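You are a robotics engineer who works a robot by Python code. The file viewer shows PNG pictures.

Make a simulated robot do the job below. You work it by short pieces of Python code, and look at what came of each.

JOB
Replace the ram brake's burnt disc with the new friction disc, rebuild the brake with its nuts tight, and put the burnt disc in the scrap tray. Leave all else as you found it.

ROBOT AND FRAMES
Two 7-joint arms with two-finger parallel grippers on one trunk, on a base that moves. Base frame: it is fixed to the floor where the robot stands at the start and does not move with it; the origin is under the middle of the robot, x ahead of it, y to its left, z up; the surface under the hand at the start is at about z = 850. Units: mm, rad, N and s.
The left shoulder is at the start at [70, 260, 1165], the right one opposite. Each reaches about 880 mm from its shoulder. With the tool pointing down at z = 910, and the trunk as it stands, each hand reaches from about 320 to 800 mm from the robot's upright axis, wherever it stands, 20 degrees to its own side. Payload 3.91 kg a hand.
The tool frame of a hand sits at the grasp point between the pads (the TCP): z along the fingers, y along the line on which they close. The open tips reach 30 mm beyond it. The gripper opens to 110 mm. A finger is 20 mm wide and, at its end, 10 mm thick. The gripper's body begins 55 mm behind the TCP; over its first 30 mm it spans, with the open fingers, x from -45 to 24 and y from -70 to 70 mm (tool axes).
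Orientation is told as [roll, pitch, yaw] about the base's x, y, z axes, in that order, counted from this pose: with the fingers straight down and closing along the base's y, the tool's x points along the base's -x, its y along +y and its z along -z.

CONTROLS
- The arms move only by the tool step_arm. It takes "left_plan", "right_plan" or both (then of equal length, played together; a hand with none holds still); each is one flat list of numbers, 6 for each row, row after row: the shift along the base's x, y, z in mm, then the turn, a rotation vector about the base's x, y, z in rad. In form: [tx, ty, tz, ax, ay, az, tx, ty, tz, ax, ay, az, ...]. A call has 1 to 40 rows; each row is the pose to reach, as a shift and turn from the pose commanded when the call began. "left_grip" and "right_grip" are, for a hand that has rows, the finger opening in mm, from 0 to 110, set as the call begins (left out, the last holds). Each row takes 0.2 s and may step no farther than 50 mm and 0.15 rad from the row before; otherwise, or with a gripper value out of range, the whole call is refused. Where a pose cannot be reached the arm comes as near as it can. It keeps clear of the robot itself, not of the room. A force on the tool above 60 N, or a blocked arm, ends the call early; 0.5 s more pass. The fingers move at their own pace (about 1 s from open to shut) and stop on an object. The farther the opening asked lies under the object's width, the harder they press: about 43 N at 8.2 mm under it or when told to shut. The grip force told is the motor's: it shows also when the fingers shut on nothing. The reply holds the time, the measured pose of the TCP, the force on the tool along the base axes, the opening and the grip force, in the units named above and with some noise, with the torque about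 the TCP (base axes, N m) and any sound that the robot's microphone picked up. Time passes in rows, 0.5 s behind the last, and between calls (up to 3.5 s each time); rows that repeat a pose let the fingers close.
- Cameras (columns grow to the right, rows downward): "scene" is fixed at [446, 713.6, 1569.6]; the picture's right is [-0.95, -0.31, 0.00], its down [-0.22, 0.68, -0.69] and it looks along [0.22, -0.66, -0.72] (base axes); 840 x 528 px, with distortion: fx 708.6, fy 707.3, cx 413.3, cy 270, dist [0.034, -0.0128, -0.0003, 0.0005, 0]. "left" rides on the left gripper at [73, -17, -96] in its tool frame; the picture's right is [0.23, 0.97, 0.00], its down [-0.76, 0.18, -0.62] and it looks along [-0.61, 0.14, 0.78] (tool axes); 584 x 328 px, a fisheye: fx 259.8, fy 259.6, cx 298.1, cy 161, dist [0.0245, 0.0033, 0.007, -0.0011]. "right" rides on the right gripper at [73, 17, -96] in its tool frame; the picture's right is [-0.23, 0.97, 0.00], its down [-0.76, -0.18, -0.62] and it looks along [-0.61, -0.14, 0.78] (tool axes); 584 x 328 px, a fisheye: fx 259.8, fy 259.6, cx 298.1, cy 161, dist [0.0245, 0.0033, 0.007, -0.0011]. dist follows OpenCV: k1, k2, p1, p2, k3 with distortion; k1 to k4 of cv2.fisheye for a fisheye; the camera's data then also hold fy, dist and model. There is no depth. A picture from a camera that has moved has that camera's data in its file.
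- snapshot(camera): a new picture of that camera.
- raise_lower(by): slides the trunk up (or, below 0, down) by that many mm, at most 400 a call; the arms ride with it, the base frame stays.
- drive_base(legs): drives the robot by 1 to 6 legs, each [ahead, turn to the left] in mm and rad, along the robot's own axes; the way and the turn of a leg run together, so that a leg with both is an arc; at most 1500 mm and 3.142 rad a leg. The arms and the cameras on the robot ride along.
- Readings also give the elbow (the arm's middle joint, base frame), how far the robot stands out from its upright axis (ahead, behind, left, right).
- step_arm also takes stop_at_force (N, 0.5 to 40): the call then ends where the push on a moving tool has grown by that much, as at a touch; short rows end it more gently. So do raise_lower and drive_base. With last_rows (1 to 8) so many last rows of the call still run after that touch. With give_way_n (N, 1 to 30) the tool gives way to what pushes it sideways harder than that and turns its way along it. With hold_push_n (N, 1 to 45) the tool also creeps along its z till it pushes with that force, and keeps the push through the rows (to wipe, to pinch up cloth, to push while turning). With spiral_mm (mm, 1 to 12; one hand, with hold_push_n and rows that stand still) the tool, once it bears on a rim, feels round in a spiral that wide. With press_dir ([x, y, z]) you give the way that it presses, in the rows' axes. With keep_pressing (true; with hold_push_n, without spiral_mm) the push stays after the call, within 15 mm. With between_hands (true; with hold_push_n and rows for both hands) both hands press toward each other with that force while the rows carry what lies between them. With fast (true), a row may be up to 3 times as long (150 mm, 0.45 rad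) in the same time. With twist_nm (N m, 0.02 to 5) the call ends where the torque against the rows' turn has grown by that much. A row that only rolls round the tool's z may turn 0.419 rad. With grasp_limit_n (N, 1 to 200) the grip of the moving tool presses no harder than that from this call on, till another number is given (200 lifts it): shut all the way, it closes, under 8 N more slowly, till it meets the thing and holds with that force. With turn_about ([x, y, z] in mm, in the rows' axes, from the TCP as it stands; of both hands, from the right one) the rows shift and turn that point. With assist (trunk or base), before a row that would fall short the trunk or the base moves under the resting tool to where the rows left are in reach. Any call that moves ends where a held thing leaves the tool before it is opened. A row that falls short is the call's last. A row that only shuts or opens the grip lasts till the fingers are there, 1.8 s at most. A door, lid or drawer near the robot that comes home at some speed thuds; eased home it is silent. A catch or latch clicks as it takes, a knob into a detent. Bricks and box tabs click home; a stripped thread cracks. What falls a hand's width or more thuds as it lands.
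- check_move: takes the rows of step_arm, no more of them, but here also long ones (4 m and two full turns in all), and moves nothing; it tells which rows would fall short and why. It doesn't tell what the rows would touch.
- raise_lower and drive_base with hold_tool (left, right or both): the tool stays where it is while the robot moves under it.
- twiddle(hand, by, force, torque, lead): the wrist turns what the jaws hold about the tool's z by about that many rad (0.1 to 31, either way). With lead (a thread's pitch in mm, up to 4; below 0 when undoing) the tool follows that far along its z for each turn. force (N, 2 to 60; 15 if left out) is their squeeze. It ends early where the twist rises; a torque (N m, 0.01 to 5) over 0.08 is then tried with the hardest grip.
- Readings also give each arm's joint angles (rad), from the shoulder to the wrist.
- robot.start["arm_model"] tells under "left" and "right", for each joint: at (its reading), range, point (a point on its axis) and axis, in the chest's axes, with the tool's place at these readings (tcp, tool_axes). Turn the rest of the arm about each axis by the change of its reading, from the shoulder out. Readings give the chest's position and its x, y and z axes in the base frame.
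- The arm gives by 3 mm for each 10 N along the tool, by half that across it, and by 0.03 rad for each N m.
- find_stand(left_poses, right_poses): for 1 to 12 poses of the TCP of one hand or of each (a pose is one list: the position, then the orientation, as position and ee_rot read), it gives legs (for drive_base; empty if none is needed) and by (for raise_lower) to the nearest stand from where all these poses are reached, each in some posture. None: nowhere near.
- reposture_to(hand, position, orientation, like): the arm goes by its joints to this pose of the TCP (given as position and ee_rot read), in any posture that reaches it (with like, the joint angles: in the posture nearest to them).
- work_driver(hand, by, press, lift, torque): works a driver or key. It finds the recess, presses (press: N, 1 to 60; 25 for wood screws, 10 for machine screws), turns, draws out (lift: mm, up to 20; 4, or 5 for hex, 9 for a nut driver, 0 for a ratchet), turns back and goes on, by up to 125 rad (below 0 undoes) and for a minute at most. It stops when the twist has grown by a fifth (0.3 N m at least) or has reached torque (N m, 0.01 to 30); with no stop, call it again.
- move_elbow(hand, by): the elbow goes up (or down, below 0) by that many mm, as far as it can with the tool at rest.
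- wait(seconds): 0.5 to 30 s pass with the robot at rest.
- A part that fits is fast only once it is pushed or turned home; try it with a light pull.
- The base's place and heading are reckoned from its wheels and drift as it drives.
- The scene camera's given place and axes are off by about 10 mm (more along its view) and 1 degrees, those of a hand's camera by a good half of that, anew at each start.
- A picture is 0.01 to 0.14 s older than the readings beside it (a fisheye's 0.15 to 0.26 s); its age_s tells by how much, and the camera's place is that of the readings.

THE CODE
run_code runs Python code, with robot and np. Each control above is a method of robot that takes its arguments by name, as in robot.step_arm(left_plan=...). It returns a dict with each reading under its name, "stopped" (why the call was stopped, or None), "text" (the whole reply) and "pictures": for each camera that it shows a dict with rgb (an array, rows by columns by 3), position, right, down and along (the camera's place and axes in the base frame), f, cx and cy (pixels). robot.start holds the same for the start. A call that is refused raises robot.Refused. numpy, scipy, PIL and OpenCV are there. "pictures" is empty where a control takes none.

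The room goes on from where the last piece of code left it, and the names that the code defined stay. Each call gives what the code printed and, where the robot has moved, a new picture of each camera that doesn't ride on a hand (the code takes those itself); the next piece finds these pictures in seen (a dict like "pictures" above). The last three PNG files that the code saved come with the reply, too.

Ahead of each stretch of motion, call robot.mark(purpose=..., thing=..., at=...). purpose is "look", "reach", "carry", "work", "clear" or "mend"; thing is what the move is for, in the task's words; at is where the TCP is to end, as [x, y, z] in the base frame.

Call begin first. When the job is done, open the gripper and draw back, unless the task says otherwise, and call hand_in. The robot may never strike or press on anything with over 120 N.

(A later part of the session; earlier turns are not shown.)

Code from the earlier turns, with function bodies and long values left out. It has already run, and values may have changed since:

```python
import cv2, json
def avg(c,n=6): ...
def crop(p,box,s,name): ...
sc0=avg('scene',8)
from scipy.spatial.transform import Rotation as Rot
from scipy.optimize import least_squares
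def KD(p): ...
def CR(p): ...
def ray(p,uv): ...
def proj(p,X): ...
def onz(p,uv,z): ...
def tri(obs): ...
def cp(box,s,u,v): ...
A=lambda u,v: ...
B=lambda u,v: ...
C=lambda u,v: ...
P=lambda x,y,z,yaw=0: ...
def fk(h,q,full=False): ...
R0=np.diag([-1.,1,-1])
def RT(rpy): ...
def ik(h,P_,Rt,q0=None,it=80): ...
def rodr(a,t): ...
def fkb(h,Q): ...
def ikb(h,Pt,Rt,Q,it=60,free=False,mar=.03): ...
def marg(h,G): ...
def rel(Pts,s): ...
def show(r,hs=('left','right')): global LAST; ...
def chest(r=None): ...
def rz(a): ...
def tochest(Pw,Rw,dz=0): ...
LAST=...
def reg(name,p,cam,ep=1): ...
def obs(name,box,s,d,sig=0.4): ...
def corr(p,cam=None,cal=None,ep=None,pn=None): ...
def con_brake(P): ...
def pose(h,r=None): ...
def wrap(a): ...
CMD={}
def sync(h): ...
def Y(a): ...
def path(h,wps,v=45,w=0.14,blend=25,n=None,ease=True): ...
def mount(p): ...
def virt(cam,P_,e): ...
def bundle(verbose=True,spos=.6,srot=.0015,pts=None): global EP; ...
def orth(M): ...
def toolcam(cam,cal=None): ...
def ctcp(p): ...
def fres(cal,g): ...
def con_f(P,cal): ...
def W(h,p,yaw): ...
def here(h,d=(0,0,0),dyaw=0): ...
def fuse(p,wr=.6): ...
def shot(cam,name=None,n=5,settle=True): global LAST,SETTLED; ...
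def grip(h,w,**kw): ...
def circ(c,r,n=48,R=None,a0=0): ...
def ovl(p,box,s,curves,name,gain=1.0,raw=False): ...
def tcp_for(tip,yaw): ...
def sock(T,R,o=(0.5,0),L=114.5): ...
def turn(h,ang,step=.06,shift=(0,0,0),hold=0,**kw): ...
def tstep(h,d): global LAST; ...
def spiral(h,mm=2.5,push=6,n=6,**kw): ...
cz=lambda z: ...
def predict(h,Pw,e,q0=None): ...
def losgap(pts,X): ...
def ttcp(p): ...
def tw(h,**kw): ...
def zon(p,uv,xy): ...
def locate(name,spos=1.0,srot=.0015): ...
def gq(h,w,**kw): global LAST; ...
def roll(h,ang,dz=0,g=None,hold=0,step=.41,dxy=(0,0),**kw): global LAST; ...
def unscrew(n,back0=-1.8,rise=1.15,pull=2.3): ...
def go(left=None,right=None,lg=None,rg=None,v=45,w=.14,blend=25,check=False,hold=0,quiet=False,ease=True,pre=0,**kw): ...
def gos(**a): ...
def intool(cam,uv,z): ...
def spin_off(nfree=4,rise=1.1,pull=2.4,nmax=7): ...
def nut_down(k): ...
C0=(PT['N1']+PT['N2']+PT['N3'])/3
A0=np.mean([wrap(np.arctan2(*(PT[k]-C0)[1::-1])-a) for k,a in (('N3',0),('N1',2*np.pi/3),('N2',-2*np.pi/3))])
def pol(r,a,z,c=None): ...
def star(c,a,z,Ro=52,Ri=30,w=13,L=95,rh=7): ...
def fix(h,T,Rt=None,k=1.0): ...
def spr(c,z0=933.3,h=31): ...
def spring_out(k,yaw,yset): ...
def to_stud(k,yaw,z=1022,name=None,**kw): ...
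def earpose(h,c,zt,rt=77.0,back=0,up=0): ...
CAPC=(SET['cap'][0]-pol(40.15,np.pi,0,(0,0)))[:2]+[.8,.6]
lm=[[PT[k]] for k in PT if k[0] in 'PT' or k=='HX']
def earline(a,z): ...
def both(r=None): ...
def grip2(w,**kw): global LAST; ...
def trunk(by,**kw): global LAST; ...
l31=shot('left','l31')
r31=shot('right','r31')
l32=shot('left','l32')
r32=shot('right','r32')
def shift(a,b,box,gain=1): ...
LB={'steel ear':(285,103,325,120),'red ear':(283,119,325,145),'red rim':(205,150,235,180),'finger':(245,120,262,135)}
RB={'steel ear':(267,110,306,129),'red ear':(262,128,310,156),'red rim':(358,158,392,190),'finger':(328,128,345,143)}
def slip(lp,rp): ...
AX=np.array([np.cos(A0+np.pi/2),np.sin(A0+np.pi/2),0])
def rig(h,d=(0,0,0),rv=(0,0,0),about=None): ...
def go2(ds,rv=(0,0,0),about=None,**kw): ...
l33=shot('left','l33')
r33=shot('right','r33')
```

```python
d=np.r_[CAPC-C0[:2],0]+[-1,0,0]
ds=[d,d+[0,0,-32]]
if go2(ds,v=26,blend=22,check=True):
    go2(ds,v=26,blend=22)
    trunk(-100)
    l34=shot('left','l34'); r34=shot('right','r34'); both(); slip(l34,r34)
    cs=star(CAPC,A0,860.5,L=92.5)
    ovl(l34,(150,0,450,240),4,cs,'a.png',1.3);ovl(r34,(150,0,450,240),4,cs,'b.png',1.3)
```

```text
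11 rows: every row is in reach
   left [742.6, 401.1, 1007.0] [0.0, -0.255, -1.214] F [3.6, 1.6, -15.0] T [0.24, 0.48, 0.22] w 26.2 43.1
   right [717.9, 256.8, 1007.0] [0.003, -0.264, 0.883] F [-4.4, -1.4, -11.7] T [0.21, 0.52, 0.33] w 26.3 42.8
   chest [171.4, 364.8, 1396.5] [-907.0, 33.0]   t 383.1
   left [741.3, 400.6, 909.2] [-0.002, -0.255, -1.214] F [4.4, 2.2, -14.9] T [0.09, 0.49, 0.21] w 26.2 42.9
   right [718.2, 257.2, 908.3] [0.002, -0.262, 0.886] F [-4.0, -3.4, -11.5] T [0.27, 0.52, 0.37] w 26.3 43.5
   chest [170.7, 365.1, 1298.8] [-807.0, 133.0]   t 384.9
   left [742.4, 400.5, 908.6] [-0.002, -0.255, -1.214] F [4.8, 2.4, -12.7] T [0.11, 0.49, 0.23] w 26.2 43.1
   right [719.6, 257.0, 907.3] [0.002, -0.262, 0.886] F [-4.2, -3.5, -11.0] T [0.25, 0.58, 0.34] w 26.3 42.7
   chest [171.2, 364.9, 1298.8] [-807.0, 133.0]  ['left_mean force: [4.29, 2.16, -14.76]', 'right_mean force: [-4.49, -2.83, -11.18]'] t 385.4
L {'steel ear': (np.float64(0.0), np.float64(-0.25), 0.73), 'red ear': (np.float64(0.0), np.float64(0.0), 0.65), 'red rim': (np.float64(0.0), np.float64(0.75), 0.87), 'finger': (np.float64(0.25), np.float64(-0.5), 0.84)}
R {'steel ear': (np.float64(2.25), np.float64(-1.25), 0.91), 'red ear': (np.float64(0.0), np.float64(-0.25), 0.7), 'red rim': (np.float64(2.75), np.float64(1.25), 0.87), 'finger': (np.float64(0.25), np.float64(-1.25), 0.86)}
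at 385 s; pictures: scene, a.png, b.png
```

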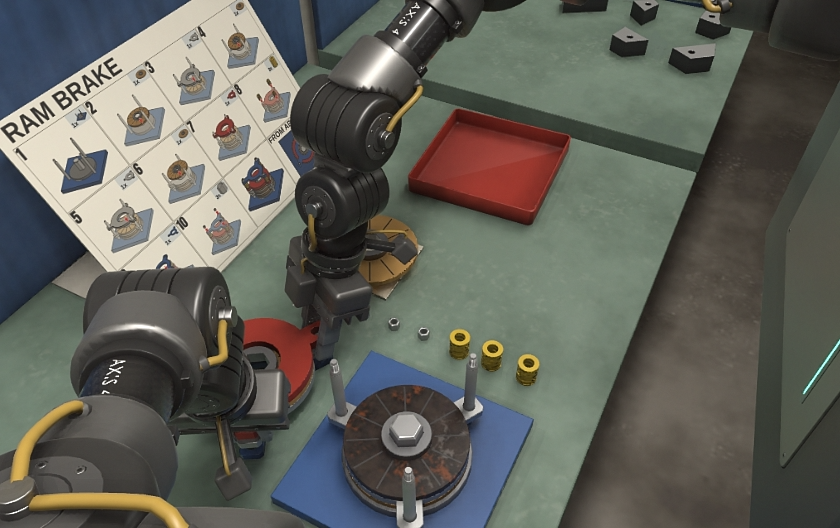

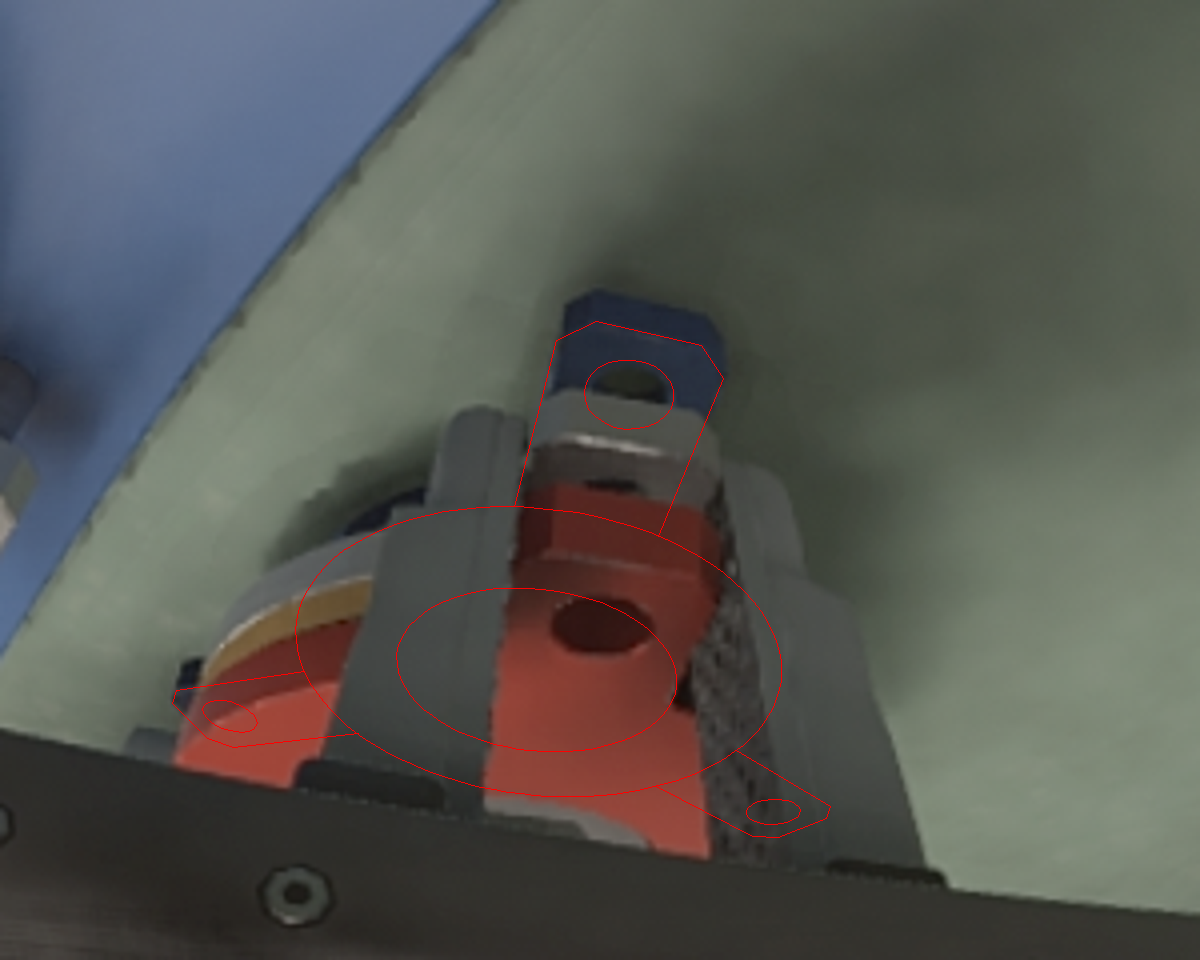

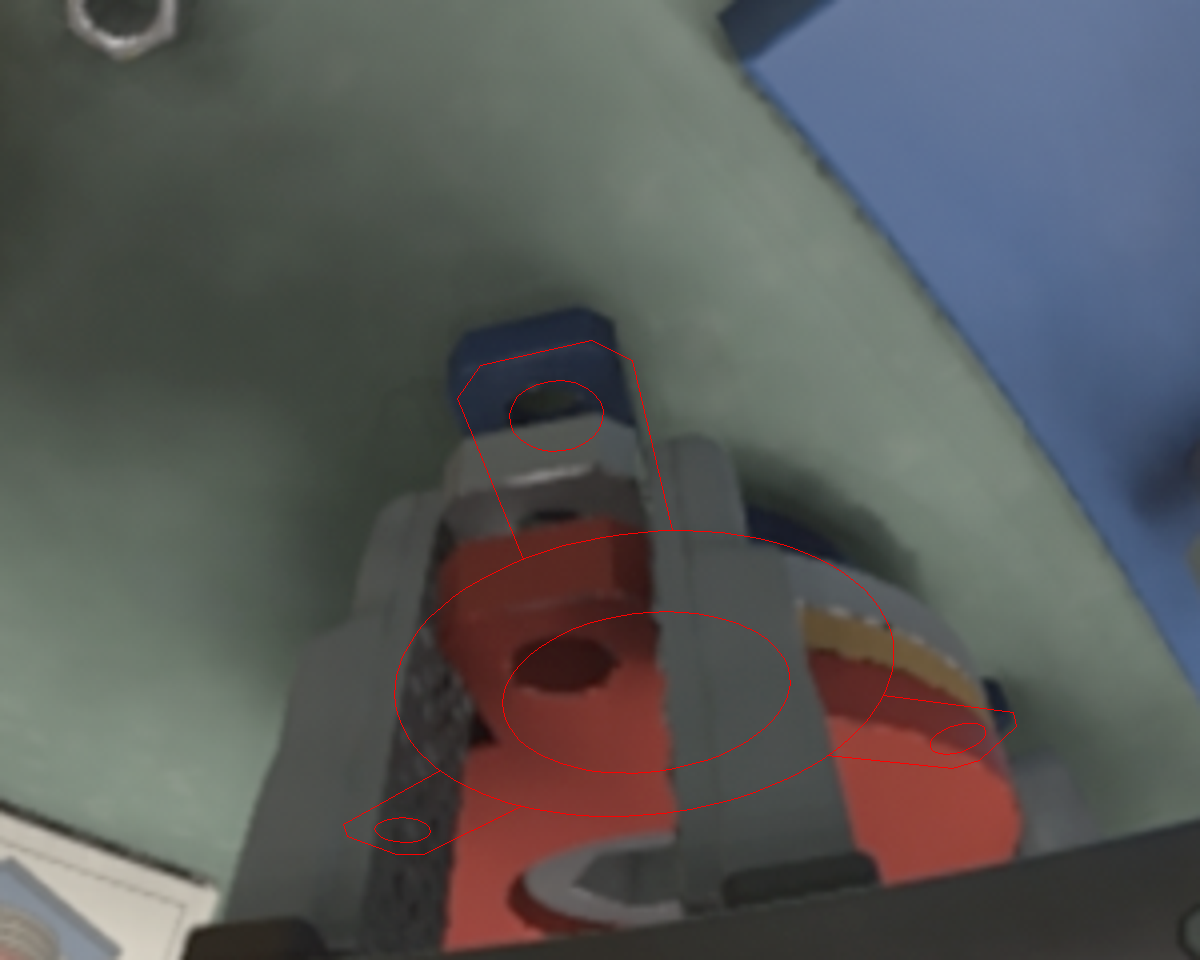

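```python
go2((0,0,-14),v=4,ease=False,stop_at_force=6)
go2((.3,0,-6.5),rv=.016*AX,v=1.5,ease=False,stop_at_force=15)
LAST=robot.wait(seconds=.5); both()
```

```text
left [742.1, 399.6, 895.0] [0.012, -0.264, -1.212] F [3.5, 4.8, -12.0] T [0.07, -0.01, 0.43] w 26.1 42.9
   right [719.4, 256.4, 892.6] [-0.007, -0.269, 0.888] F [-6.7, -2.3, -7.7] T [0.09, 0.17, 0.28] w 26.3 42.5
   chest [170.6, 365.0, 1298.8] [-807.0, 133.0]   t 386.7
   left [741.5, 399.6, 892.4] [0.009, -0.268, -1.207] F [4.9, 3.8, -4.5] T [-0.29, -0.05, 0.46] w 26.1 42.9
   right [720.1, 255.5, 892.7] [-0.008, -0.259, 0.889] F [-3.9, -2.5, -1.4] T [0.03, -0.08, 0.27] w 25.8 43.0
   chest [168.8, 364.9, 1300.4] [-807.0, 133.0]   t 388.0
   left [741.5, 399.6, 892.4] [0.009, -0.268, -1.207] F [4.7, 4.3, -4.9] T [-0.22, 0.01, 0.47] w 26.1 42.7
   right [720.2, 255.5, 892.7] [-0.007, -0.259, 0.888] F [-3.9, -3.8, -2.2] T [0.05, -0.09, 0.25] w 25.8 42.6
   chest [169.0, 365.0, 1300.2] [-807.0, 133.0]  ['left_mean force: [4.6, 3.83, -4.37]', 'right_mean force: [-4.21, -3.13, -1.97]'] t 388.5
at 388 s; pictures: scene
```

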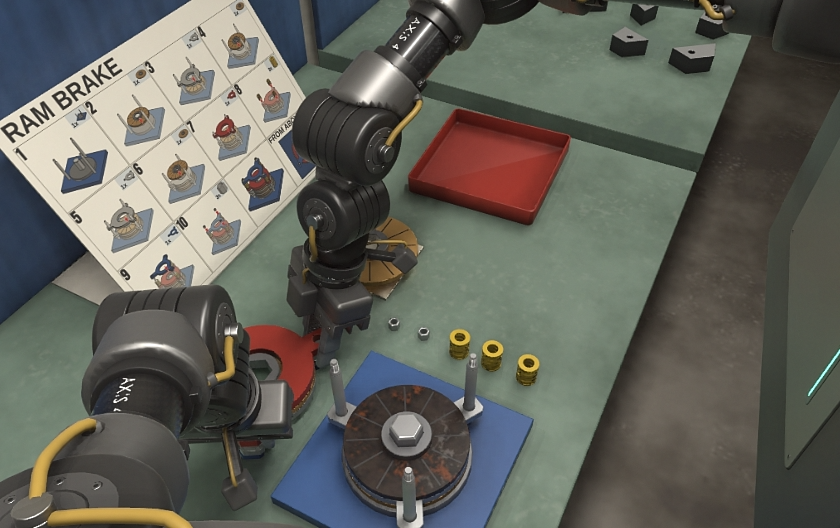

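```python
go(left=[here('left',(.6,.5,-1.2))],right=[here('right',(-.6,-.4,-.5))],ease=False,quiet=True); both()
robot.mark(purpose='clear',thing='plate pack',at=[719,255,1000])
grip2(38)
l35=shot('left','l35'); r35=shot('right','r35'); both(); print(l35['off'],r35['off'])
PACKS={h:(CMD[h][0].copy(),CMD[h][1].copy()) for h in CMD}
ovl(l35,(150,0,450,240),3,[],'a.png',1.3);ovl(r35,(150,0,450,240),3,[],'b.png',1.3)
YD=-5.35; p,e=CMD['right']; c=np.r_[C0[:2],0]
args=dict(right=[(p+[-3,-4,45],e),(p+[-15,-10,150],np.array([0,-.15,YD])),(c+[15,-12,1045],Y(YD)),(c+[0,0,1030],Y(YD)),(c+[0,0,975],Y(YD))],blend=15,v=36)
go(**args,check=True)
```

```text
left [741.6, 399.6, 892.4] [0.009, -0.268, -1.209] F [1.1, 3.0, -0.8] T [-0.08, -0.08, 0.45] w 26.1 42.7
   right [720.1, 255.5, 892.7] [-0.007, -0.257, 0.885] F [-0.7, -2.2, -2.0] T [-0.03, 0.17, 0.27] w 25.8 43.0
   chest [168.8, 365.1, 1300.3] [-807.0, 133.0]   t 388.8
   left [740.9, 399.7, 895.3] [0.008, -0.265, -1.207] F [-0.4, 0.0, 0.5] T [-0.01, -0.01, -0.01] w 38.0 0.1
   right [717.6, 256.2, 893.8] [-0.002, -0.261, 0.888] F [0.0, 0.0, 0.0] T [0.01, 0.0, -0.04] w 38.2 0.1
   chest [167.7, 363.5, 1300.4] [-809.0, 131.0]  ['left_mean force: [0.09, 0.17, -2.89]', 'right_mean force: [-0.34, -0.42, -2.09]'] t 390.8
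   left [741.0, 399.9, 895.0] [0.008, -0.265, -1.207] F [0.2, -0.7, 0.5] T [0.01, 0.01, 0.0] w 38.0 0.0
   right [717.7, 256.2, 893.6] [-0.002, -0.261, 0.888] F [1.0, 0.4, 0.5] T [0.0, 0.0, 0.02] w 38.2 0.1
   chest [168.0, 363.5, 1300.3] [-809.0, 131.0]  ['left_mean force: [-0.32, -0.08, 0.41]', 'right_mean force: [0.13, 0.29, -0.07]'] t 391.3
[-1.47 -1.81  7.08] [ 1.96 -0.47  4.26]
13 rows: every row is in reach
at 391 s; pictures: scene, a.png, b.png
```

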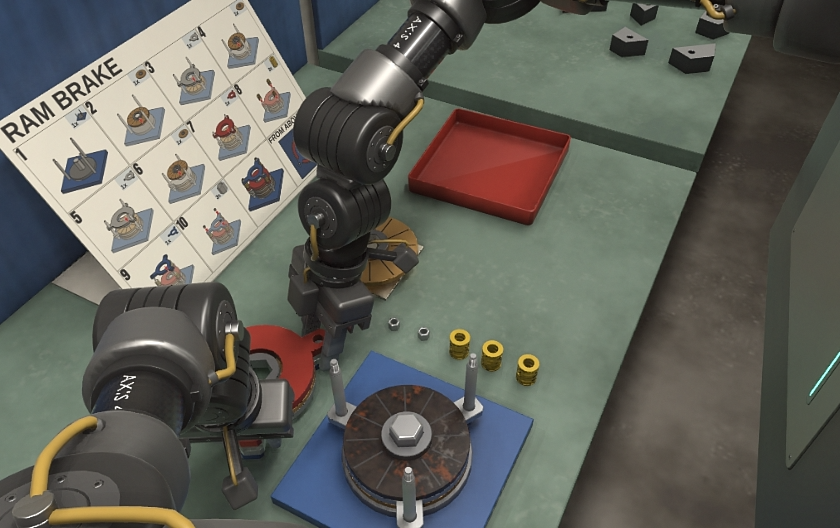

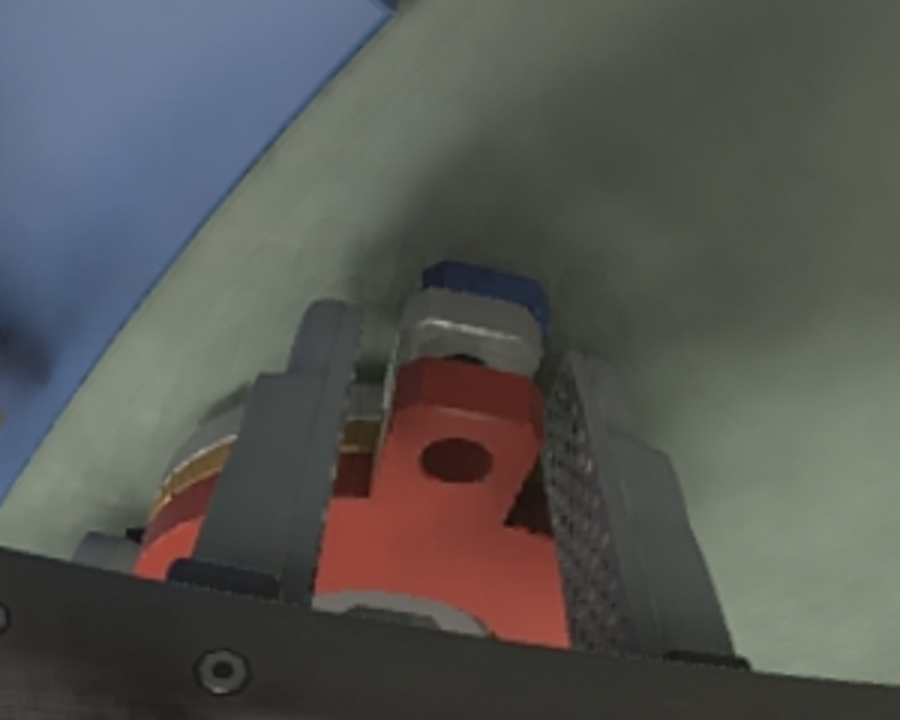

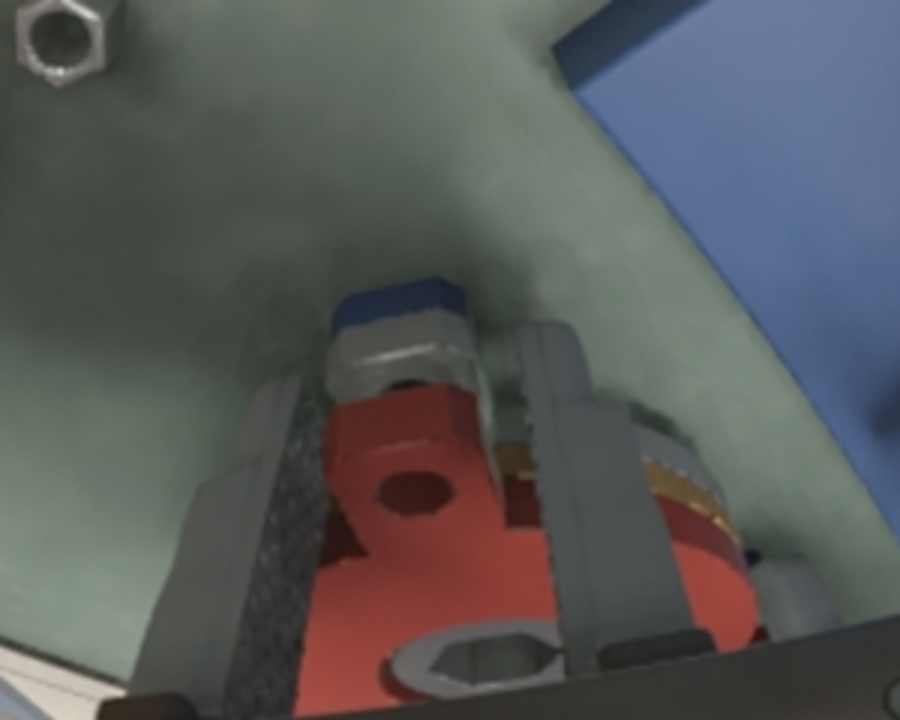

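```python
print(LAST['robot x, y, heading'],LAST['chest axes'])
def resync(h,p):
    e=Rot.from_matrix(p['Rt']@R0).as_euler('xyz'); e[2]=CMD[h][1][2]+wrap(e[2]-CMD[h][1][2]); CMD[h]=[p['T'].copy(),e]
resync('left',l35); resync('right',r35)
robot.mark(purpose='reach',thing='burnt disc',at=[575.8,362.2,936.5])
p,e=CMD['right']; c=np.r_[C0[:2],0]
go(right=[(p+[-3,-4,45],e),(p+[-15,-10,150],np.array([0,-.15,YD])),(c+[15,-12,1045],Y(YD)),(c+[0,0,1030],Y(YD)),(c+[0,0,975],Y(YD))],blend=15,v=36,rg=68)
r36=shot('right','r36'); s36=shot('scene'); print(r36['off'])
def hexa(c,z,af,a): return circ(np.r_[c[:2],z],af/np.sqrt(3),6,a0=a)
cs=[circ(cz(905.5),64),circ(cz(913.5),26.5),(hexa(C0,928,28,A0+np.pi/6),'cyan')]
ovl(r36,(100,0,480,240),4,cs+lm,'a.png',1.3)
```

```text
[167.2, 363.0, -0.052] [[0.9987, -0.0505, -0.0001], [0.0505, 0.9987, 0.0], [0.0001, 0.0, 1.0]]
right [576.0, 364.2, 967.2] [-0.005, -0.003, 0.92] F [-0.3, -0.2, -1.5] T [0.02, -0.03, 0.03] w 68.2 0.1 q [1.663, -0.103, -1.95, 1.799, -1.176, 0.0, 2.485]
  meas-cmd [ 0.17  2.03 -7.8 ] [ -5.  -3. -13.]
[ 0.5   1.73 -8.63]
at 395 s; pictures: scene, a.png
```

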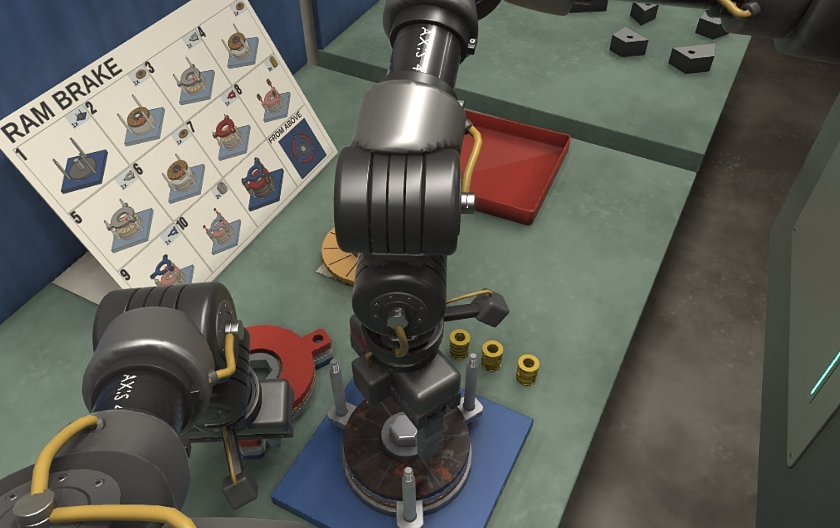

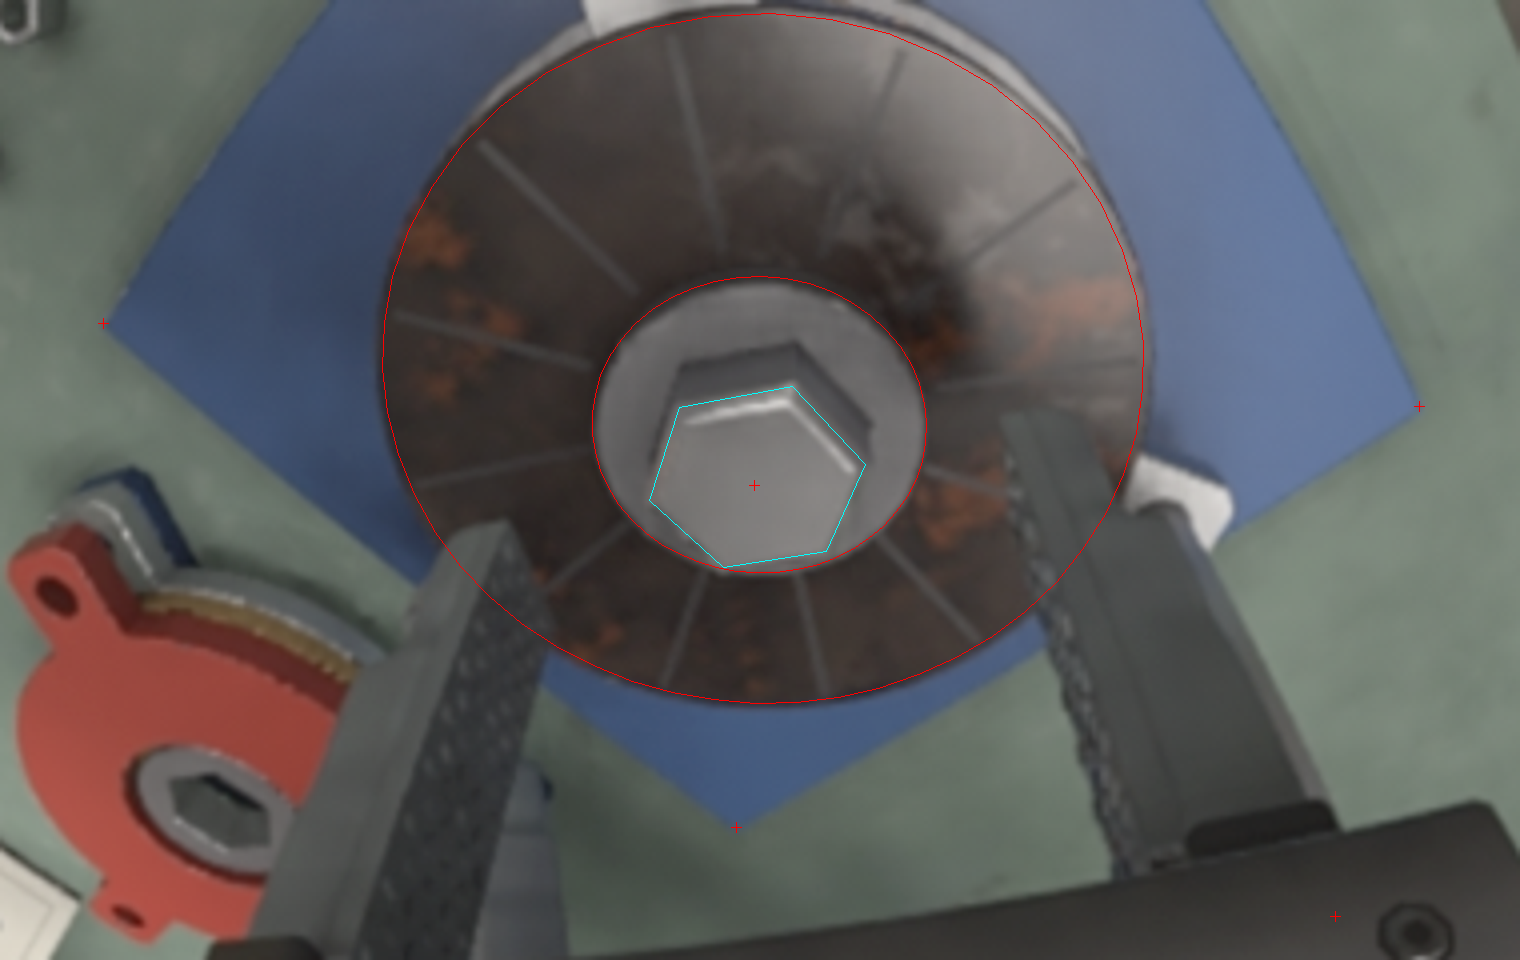

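```python
both()
obs('r36',(100,0),4,dict(PFR=(102,327),PNL=(1421,407),PFL=(737,832),HX=(755,487,.5)),.35)
T,Rt=locate('r36'); r36['T'],r36['Rt']=T,Rt
resync('right',r36); print(CMD['right'])
```

```text
left [741.2, 399.7, 894.9] [0.008, -0.265, -1.207] F [0.8, 0.3, 0.2] T [-0.02, -0.02, -0.02] w 38.0 0.1
   right [576.2, 363.8, 967.4] [-0.005, -0.003, 0.92] F [0.3, -0.2, 0.0] T [-0.01, -0.01, -0.01] w 68.2 0.1
   chest [167.9, 366.1, 1301.9] [-809.0, 131.0]  ['left_mean force: [-0.04, -0.14, -0.14]', 'right_mean force: [0.09, -0.25, 0.24]'] t 394.8
r36 shift [ 0.17  0.05 -0.75] res [-0.  -0.2  0.   0.3 -0.  -0.5 -0.   0.2] TCP [576.43 363.86 965.53] vs cmd [ 0.61  1.69 -9.47]
[array([576.43, 363.86, 965.53]), array([-0.  , -0.  , -5.36])]
at 395 s; pictures: none, as the robot has not moved
```

```python
c=np.r_[C0[:2],0]
go(right=[(c+[0,0,952],Y(YD)),(c+[0,0,937.3],Y(YD))],v=5,blend=2,stop_at_force=4,ease=False)
r37=shot('right','r37'); print(r37['T'])
ovl(r37,(100,0,480,240),4,cs+lm,'a.png',1.3)
```

```text
right [574.5, 362.1, 941.8] [0.0, 0.007, 0.936] F [0.0, -1.3, -0.8] T [-0.01, 0.03, 0.01] w 68.2 0.0 q [1.628, -0.112, -2.0, 1.77, -1.138, -0.023, 2.447]
  meas-cmd [-1.33 -0.07  4.5 ] [0. 7. 3.]
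[574.66 361.99 940.84]
at 397 s; pictures: scene, a.png
```

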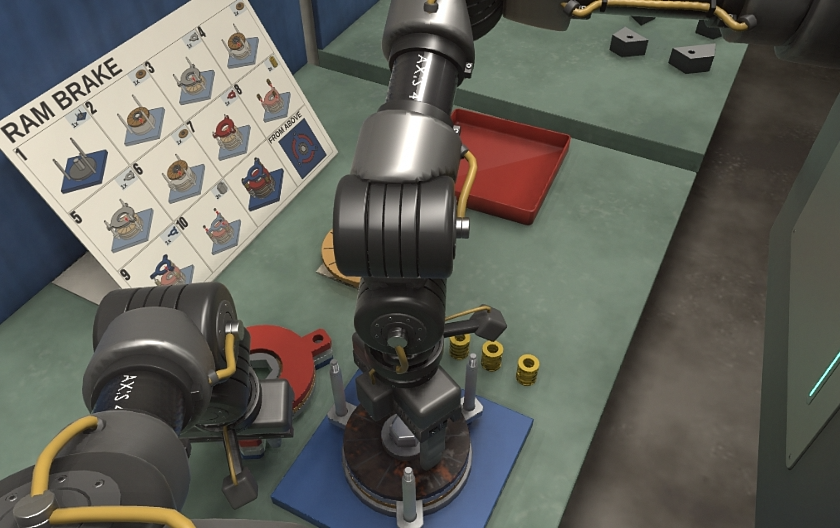

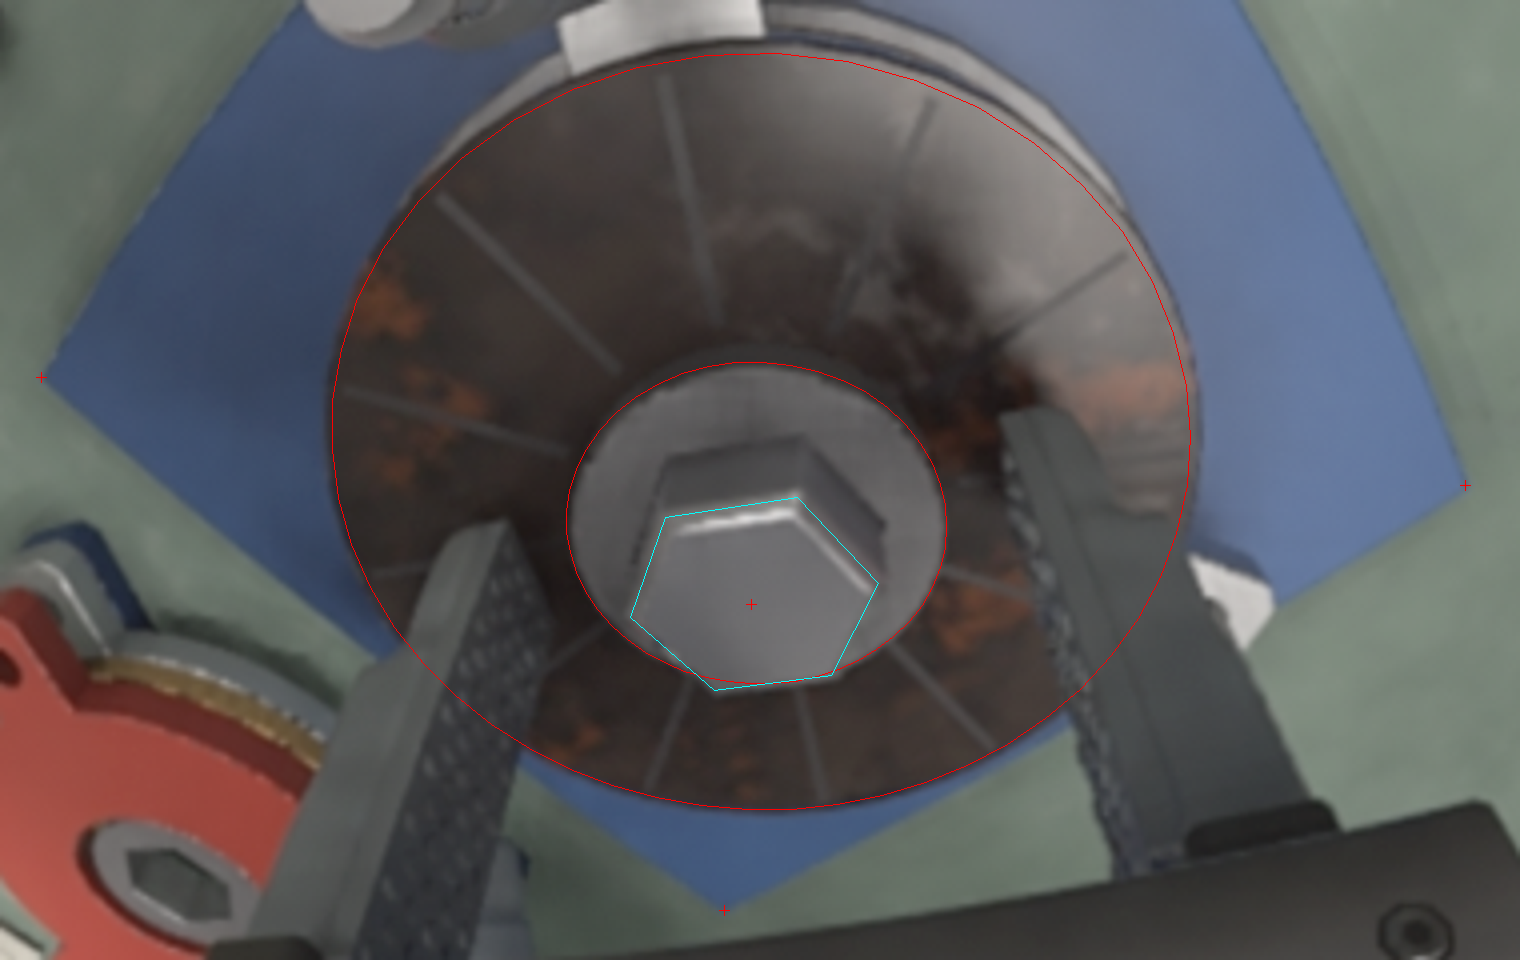

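```python
CMD['left']=[PACKS['left'][0].copy(),PACKS['left'][1].copy()]
CMD['right']=[np.array([575.0,362.0,941.3]),np.array([0,.005,YD+.002])]
go(right=[(c+[0,0,936.6],Y(YD))],v=1.5,stop_at_force=4,ease=False)
gq('right',0,grasp_limit_n=200)
r38=shot('right','r38'); print(r38['T'],LAST['right_force'])
robot.mark(purpose='carry',thing='burnt disc to the scrap tray',at=[608,-158,893])
r=go(right=[here('right',(0,0,36))],v=4,stop_at_force=12,ease=False)
r39=shot('right','r39'); print(r39['T']); both()
ovl(r38,(100,0,480,240),3,cs+lm,'a.png',1.3); ovl(r39,(100,0,480,240),3,lm,'b.png',1.3)
```

```text
right [576.3, 361.7, 936.8] [0.001, -0.006, 0.94] F [-0.4, 0.1, 0.4] T [0.01, -0.06, -0.01] w 68.2 0.0 q [1.618, -0.105, -2.005, 1.772, -1.127, -0.042, 2.44]
  meas-cmd [ 0.47 -0.47  0.2 ] [ 1. -6.  7.]
  grip 51.5 43.2 F [-0.1, -0.6, 0.2] T [-0.03, 0.16, 0.07]  t 399.5
[576.69 361.35 936.47] [-0.3, -0.5, 2.7]
right [574.9, 361.1, 972.7] [0.003, -0.006, 0.938] F [0.2, -0.2, -4.9] T [-0.01, 0.0, 0.02] w 51.5 43.0 q [1.682, -0.089, -1.943, 1.824, -1.169, 0.012, 2.477]
  meas-cmd [-0.93 -1.07  0.1 ] [ 3. -6.  5.]
[574.44 361.13 972.23]
   left [740.7, 399.1, 894.5] [0.008, -0.265, -1.207] F [1.0, -0.5, 0.4] T [-0.01, 0.02, -0.01] w 38.0 0.1
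   right [575.0, 361.1, 972.6] [0.001, -0.006, 0.94] F [0.8, -0.1, -3.7] T [-0.03, 0.01, 0.0] w 51.5 43.4
   chest [166.8, 365.3, 1299.0] [-809.0, 131.0]  ['left_mean force: [-0.41, 0.03, -0.04]', 'right_mean force: [0.03, -0.48, -4.6]'] t 402.8
at 403 s; pictures: scene, a.png, b.png
```

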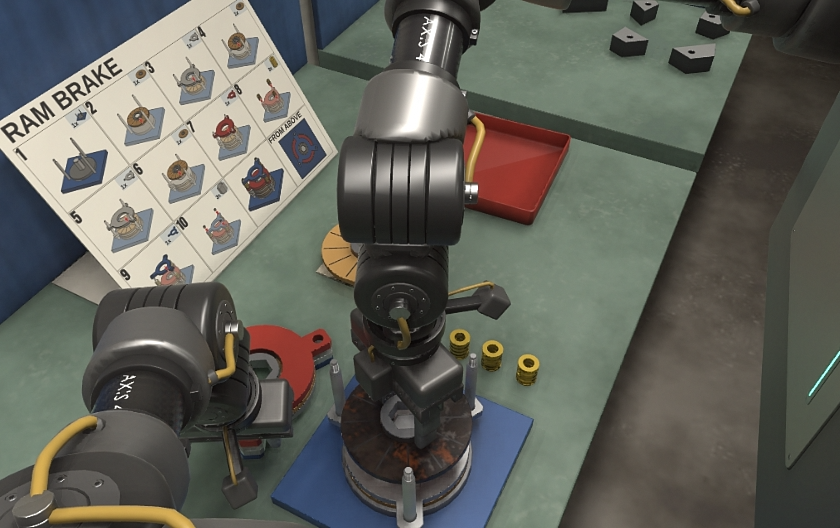

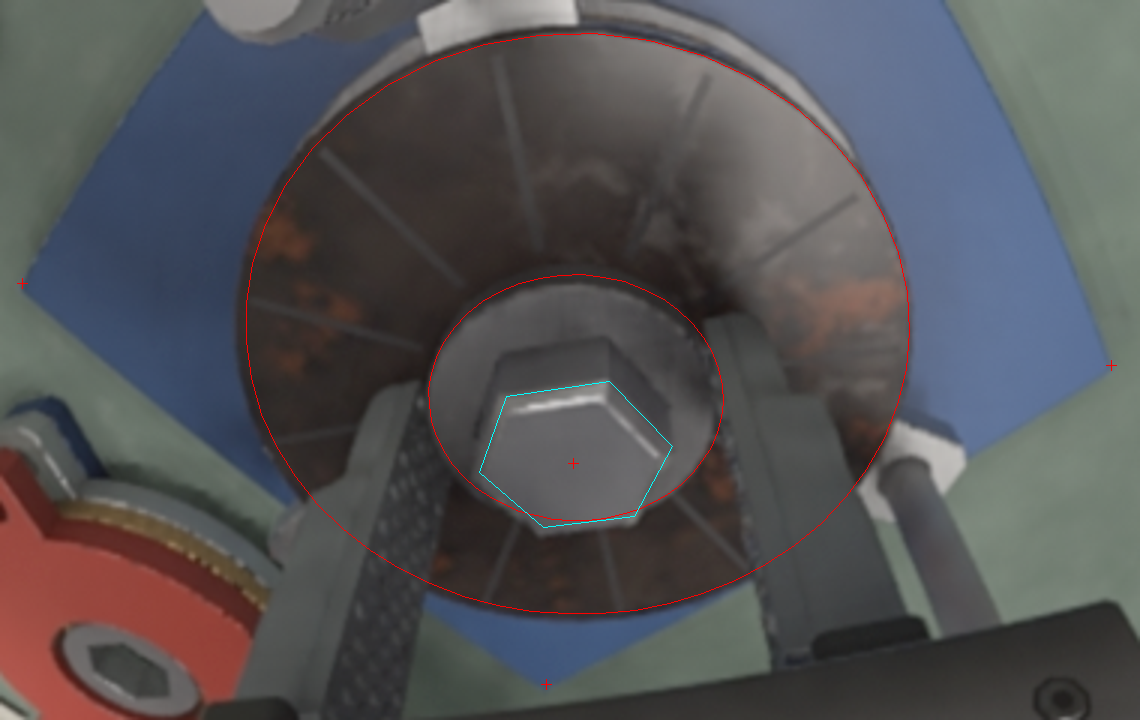

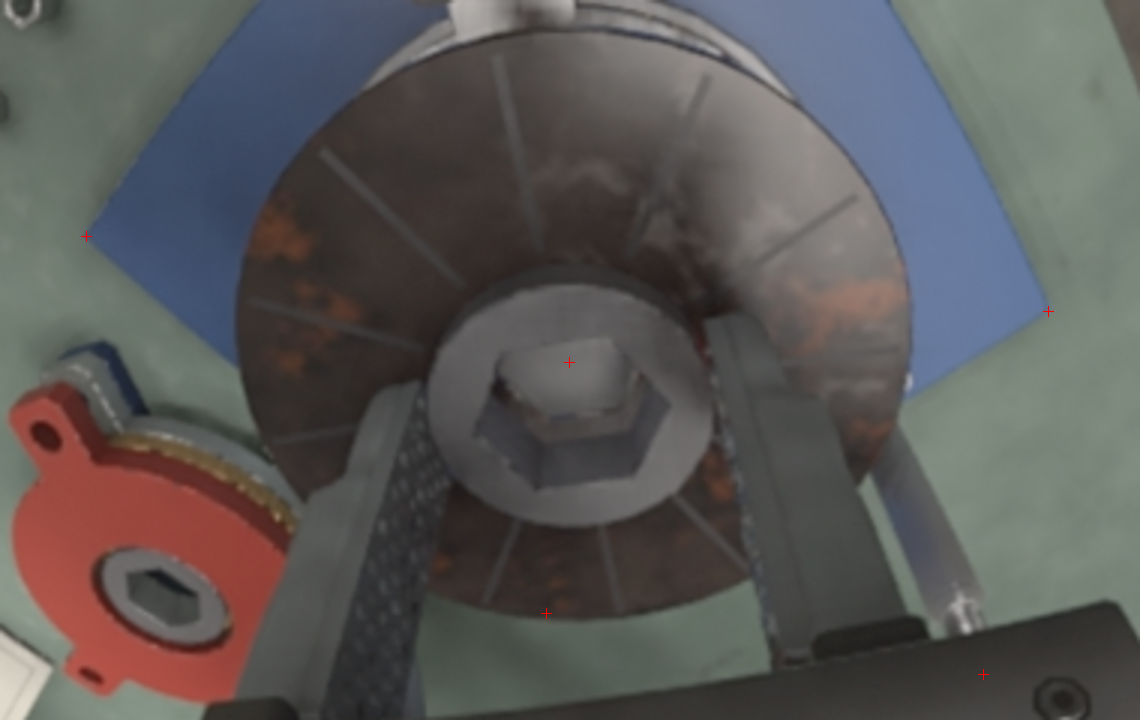

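```python
TR=np.array([608,-158,0.]); p=CMD['right'][0].copy(); YT=-5.35
go(right=[(c+[0,0,1045],Y(YD))],v=20,quiet=True)
gos(right=[(c+[3,-30,1056],Y(YD)),(np.array([600,150,1045.]),Y(YD)),(TR+[0,15,975],Y(YT)),(TR+[0,0,945],Y(YT)),(TR+[0,0,905],Y(YT))],v=42,blend=18)
r=go(right=[here('right',(0,0,-22))],v=3,stop_at_force=5,ease=False)
```

```text
16 rows: every row is in reach
right [609.4, -159.1, 907.9] [-0.001, -0.003, 0.932] F [0.6, 0.0, -4.6] T [0.01, -0.03, -0.01] w 51.5 42.8 q [1.641, 1.052, -2.18, 1.609, -1.018, 0.014, 1.138]
  meas-cmd [ 1.4 -1.1  2.9] [-1. -3. -1.]
STOPPED: stopped in row 7 (right hand): the force on the tool changed by as much as was asked; the commanded pose now lies on the row's line, as far along as the tool got
right [607.3, -158.6, 891.9] [-0.001, -0.003, 0.932] F [0.1, -0.5, -4.6] T [0.02, 0.0, -0.01] w 51.5 43.3 q [1.545, 1.052, -2.101, 1.583, -1.012, -0.019, 1.117]
at 410 s; pictures: scene
```

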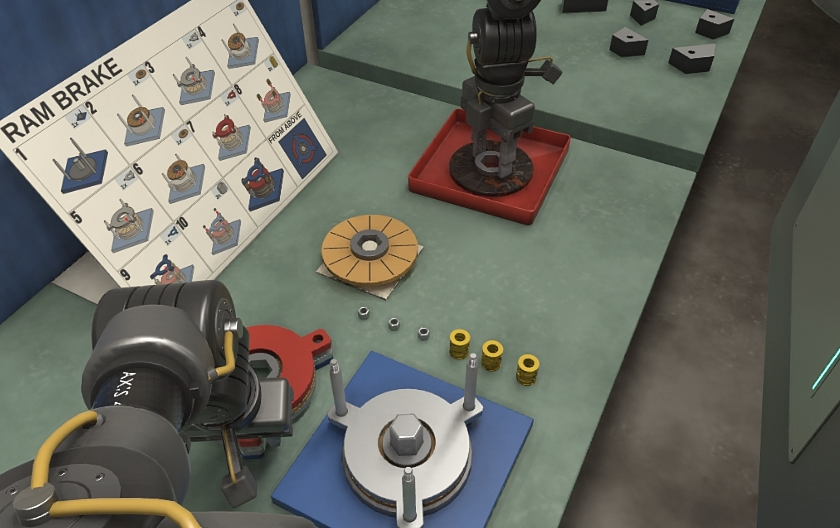

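```python
q=corr(sc0)
for z in (872,876,880): 
    g_=onz(q,[cp((300,195),9,*u) for u in [(215,482),(1040,449),(628,187),(628,772)]],z); h_=onz(q,[cp((300,195),9,*u) for u in [(512,432),(738,415),(452,432),(800,428)]],z+8)
    print(z,g_[:2].mean(0),np.degrees(np.arctan2(*(g_[0]-g_[1])[1::-1])),np.degrees(np.arctan2(*(g_[3]-g_[2])[1::-1])),np.linalg.norm(g_[0]-g_[1]),h_[2:].mean(0),np.linalg.norm(h_[2]-h_[3]))
robot.mark(purpose='clear',thing='burnt disc',at=[608,-158,940])
gq('right',68)
ND=np.array([720.8,81.5,0]); p=CMD['right'][0].copy()
robot.mark(purpose='reach',thing='new friction disc',at=[720.8,81.5,908])
gos(right=[(p+[0,0,55],Y(YT)),(ND+[-10,-20,975],Y(YT)),(ND+[0,0,965],Y(YT)),(ND+[0,0,945],Y(YT))],v=32,blend=15)
r40=shot('right','r40'); print(r40['T'],r40['off'])
def disc(c,z,a):
    o=[circ(np.r_[c[:2],z],65,96),circ(np.r_[c[:2],z+8],26,64),(hexa(c,z+8,29.5,a),'cyan')]
    return o+[(np.array([np.r_[c[:2],z]+r*np.array([np.cos(a+k*np.pi/6),np.sin(a+k*np.pi/6),0]) for r in (30,62)]),'lime') for k in range(12)]
ovl(r40,(100,0,480,240),4,disc(ND,876,A0+np.pi/6),'a.png',1.0)
```

```text
872 [723.1   78.45 872.  ] 20.258538077304408 110.15208135433069 126.2951646691631 [722.85  78.77 880.  ] 52.986627081594015
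876 [721.49  82.17 876.  ] 20.258538077304454 110.15208135433066 125.56109900260603 [721.22  82.52 884.  ] 52.67503060535201
880 [719.88  85.88 880.  ] 20.258538077304447 110.1520813543307 124.82703333604927 [719.59  86.28 888.  ] 52.36343412911009
  grip 68.5 0.0 F [0.3, 0.5, -0.6] T [0.01, 0.0, 0.0]  t 411.0
13 rows: every row is in reach
right [720.6, 83.1, 944.5] [0.001, -0.001, 0.932] F [0.0, -0.8, 0.1] T [-0.02, 0.0, 0.02] w 68.5 0.1 q [1.573, 0.492, -1.958, 1.478, -1.185, 0.037, 1.581]
  meas-cmd [-0.2  1.6 -0.5] [ 1. -1. -1.]
[720.65  83.24 944.18] [-0.15  1.74 -0.82]
at 415 s; pictures: scene, a.png
```

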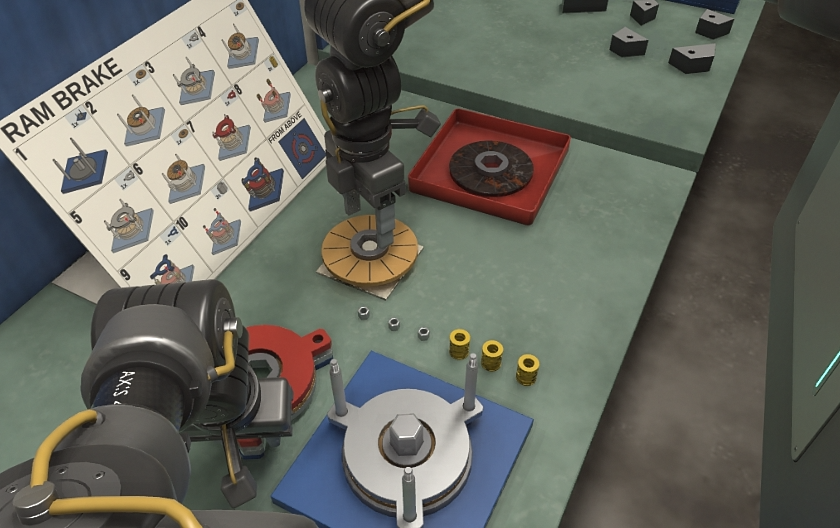

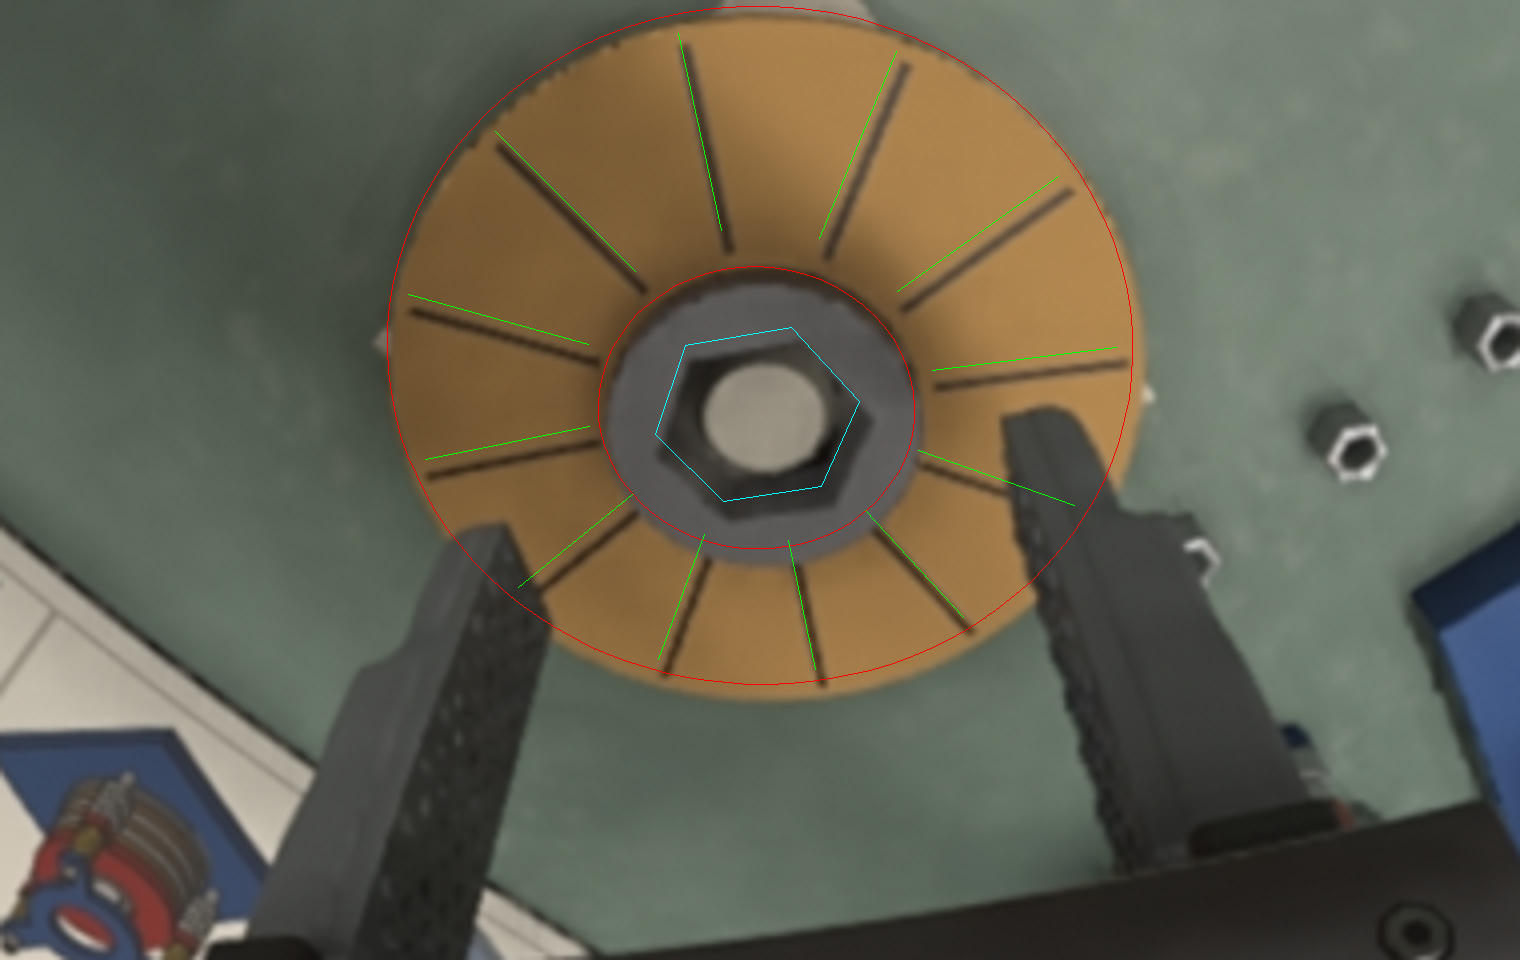

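```python
hp=np.array([cp((100,0),4,*u) for u in [(685,45),(907,63),(1073,190),(1128,363),(972,632),(823,686),(665,678),(427,477),(411,311),(497,146)]])
sp=np.array([cp((300,195),9,*u) for u in [(628,187),(826,213),(975,313),(1040,449),(996,601),(843,718),(628,772),(415,736),(262,628),(215,482),(274,335),(427,229)]])
def gpts(x): return np.array([x[:3]+x[3]*np.array([np.cos(x[4]+k*np.pi/6),np.sin(x[4]+k*np.pi/6),0]) for k in range(12)])
def near(P2,U): return (P2[np.argmin(np.linalg.norm(P2[None]-U[:,None],axis=2),1)]-U).ravel()
f=lambda x:np.r_[near(proj(corr(r40,pn=np.r_[x[5:8],0,0,0]),gpts(x)),hp)/.4,near(proj(corr(sc0),gpts(x)+x[8:11]),sp)/.4,x[5:8]/.8,x[8:11]/.8]
s=least_squares(f,np.r_[721,83,877,62.5,A0+np.pi/6,np.zeros(6)]); print(s.x,np.degrees(s.x[4]),np.abs(s.fun).max())
NDc=s.x[:3]; NDa=s.x[4]; print('tcp',r40['T']+s.x[5:8])
```

```text
[721.32  83.89 877.71  62.8    0.35  -0.44  -0.12  -0.01  -0.44  -0.12  -0.01] 20.304004995651525 1.3149357508085302
tcp [720.21  83.11 944.17]
at 415 s; pictures: none, as the robot has not moved
```

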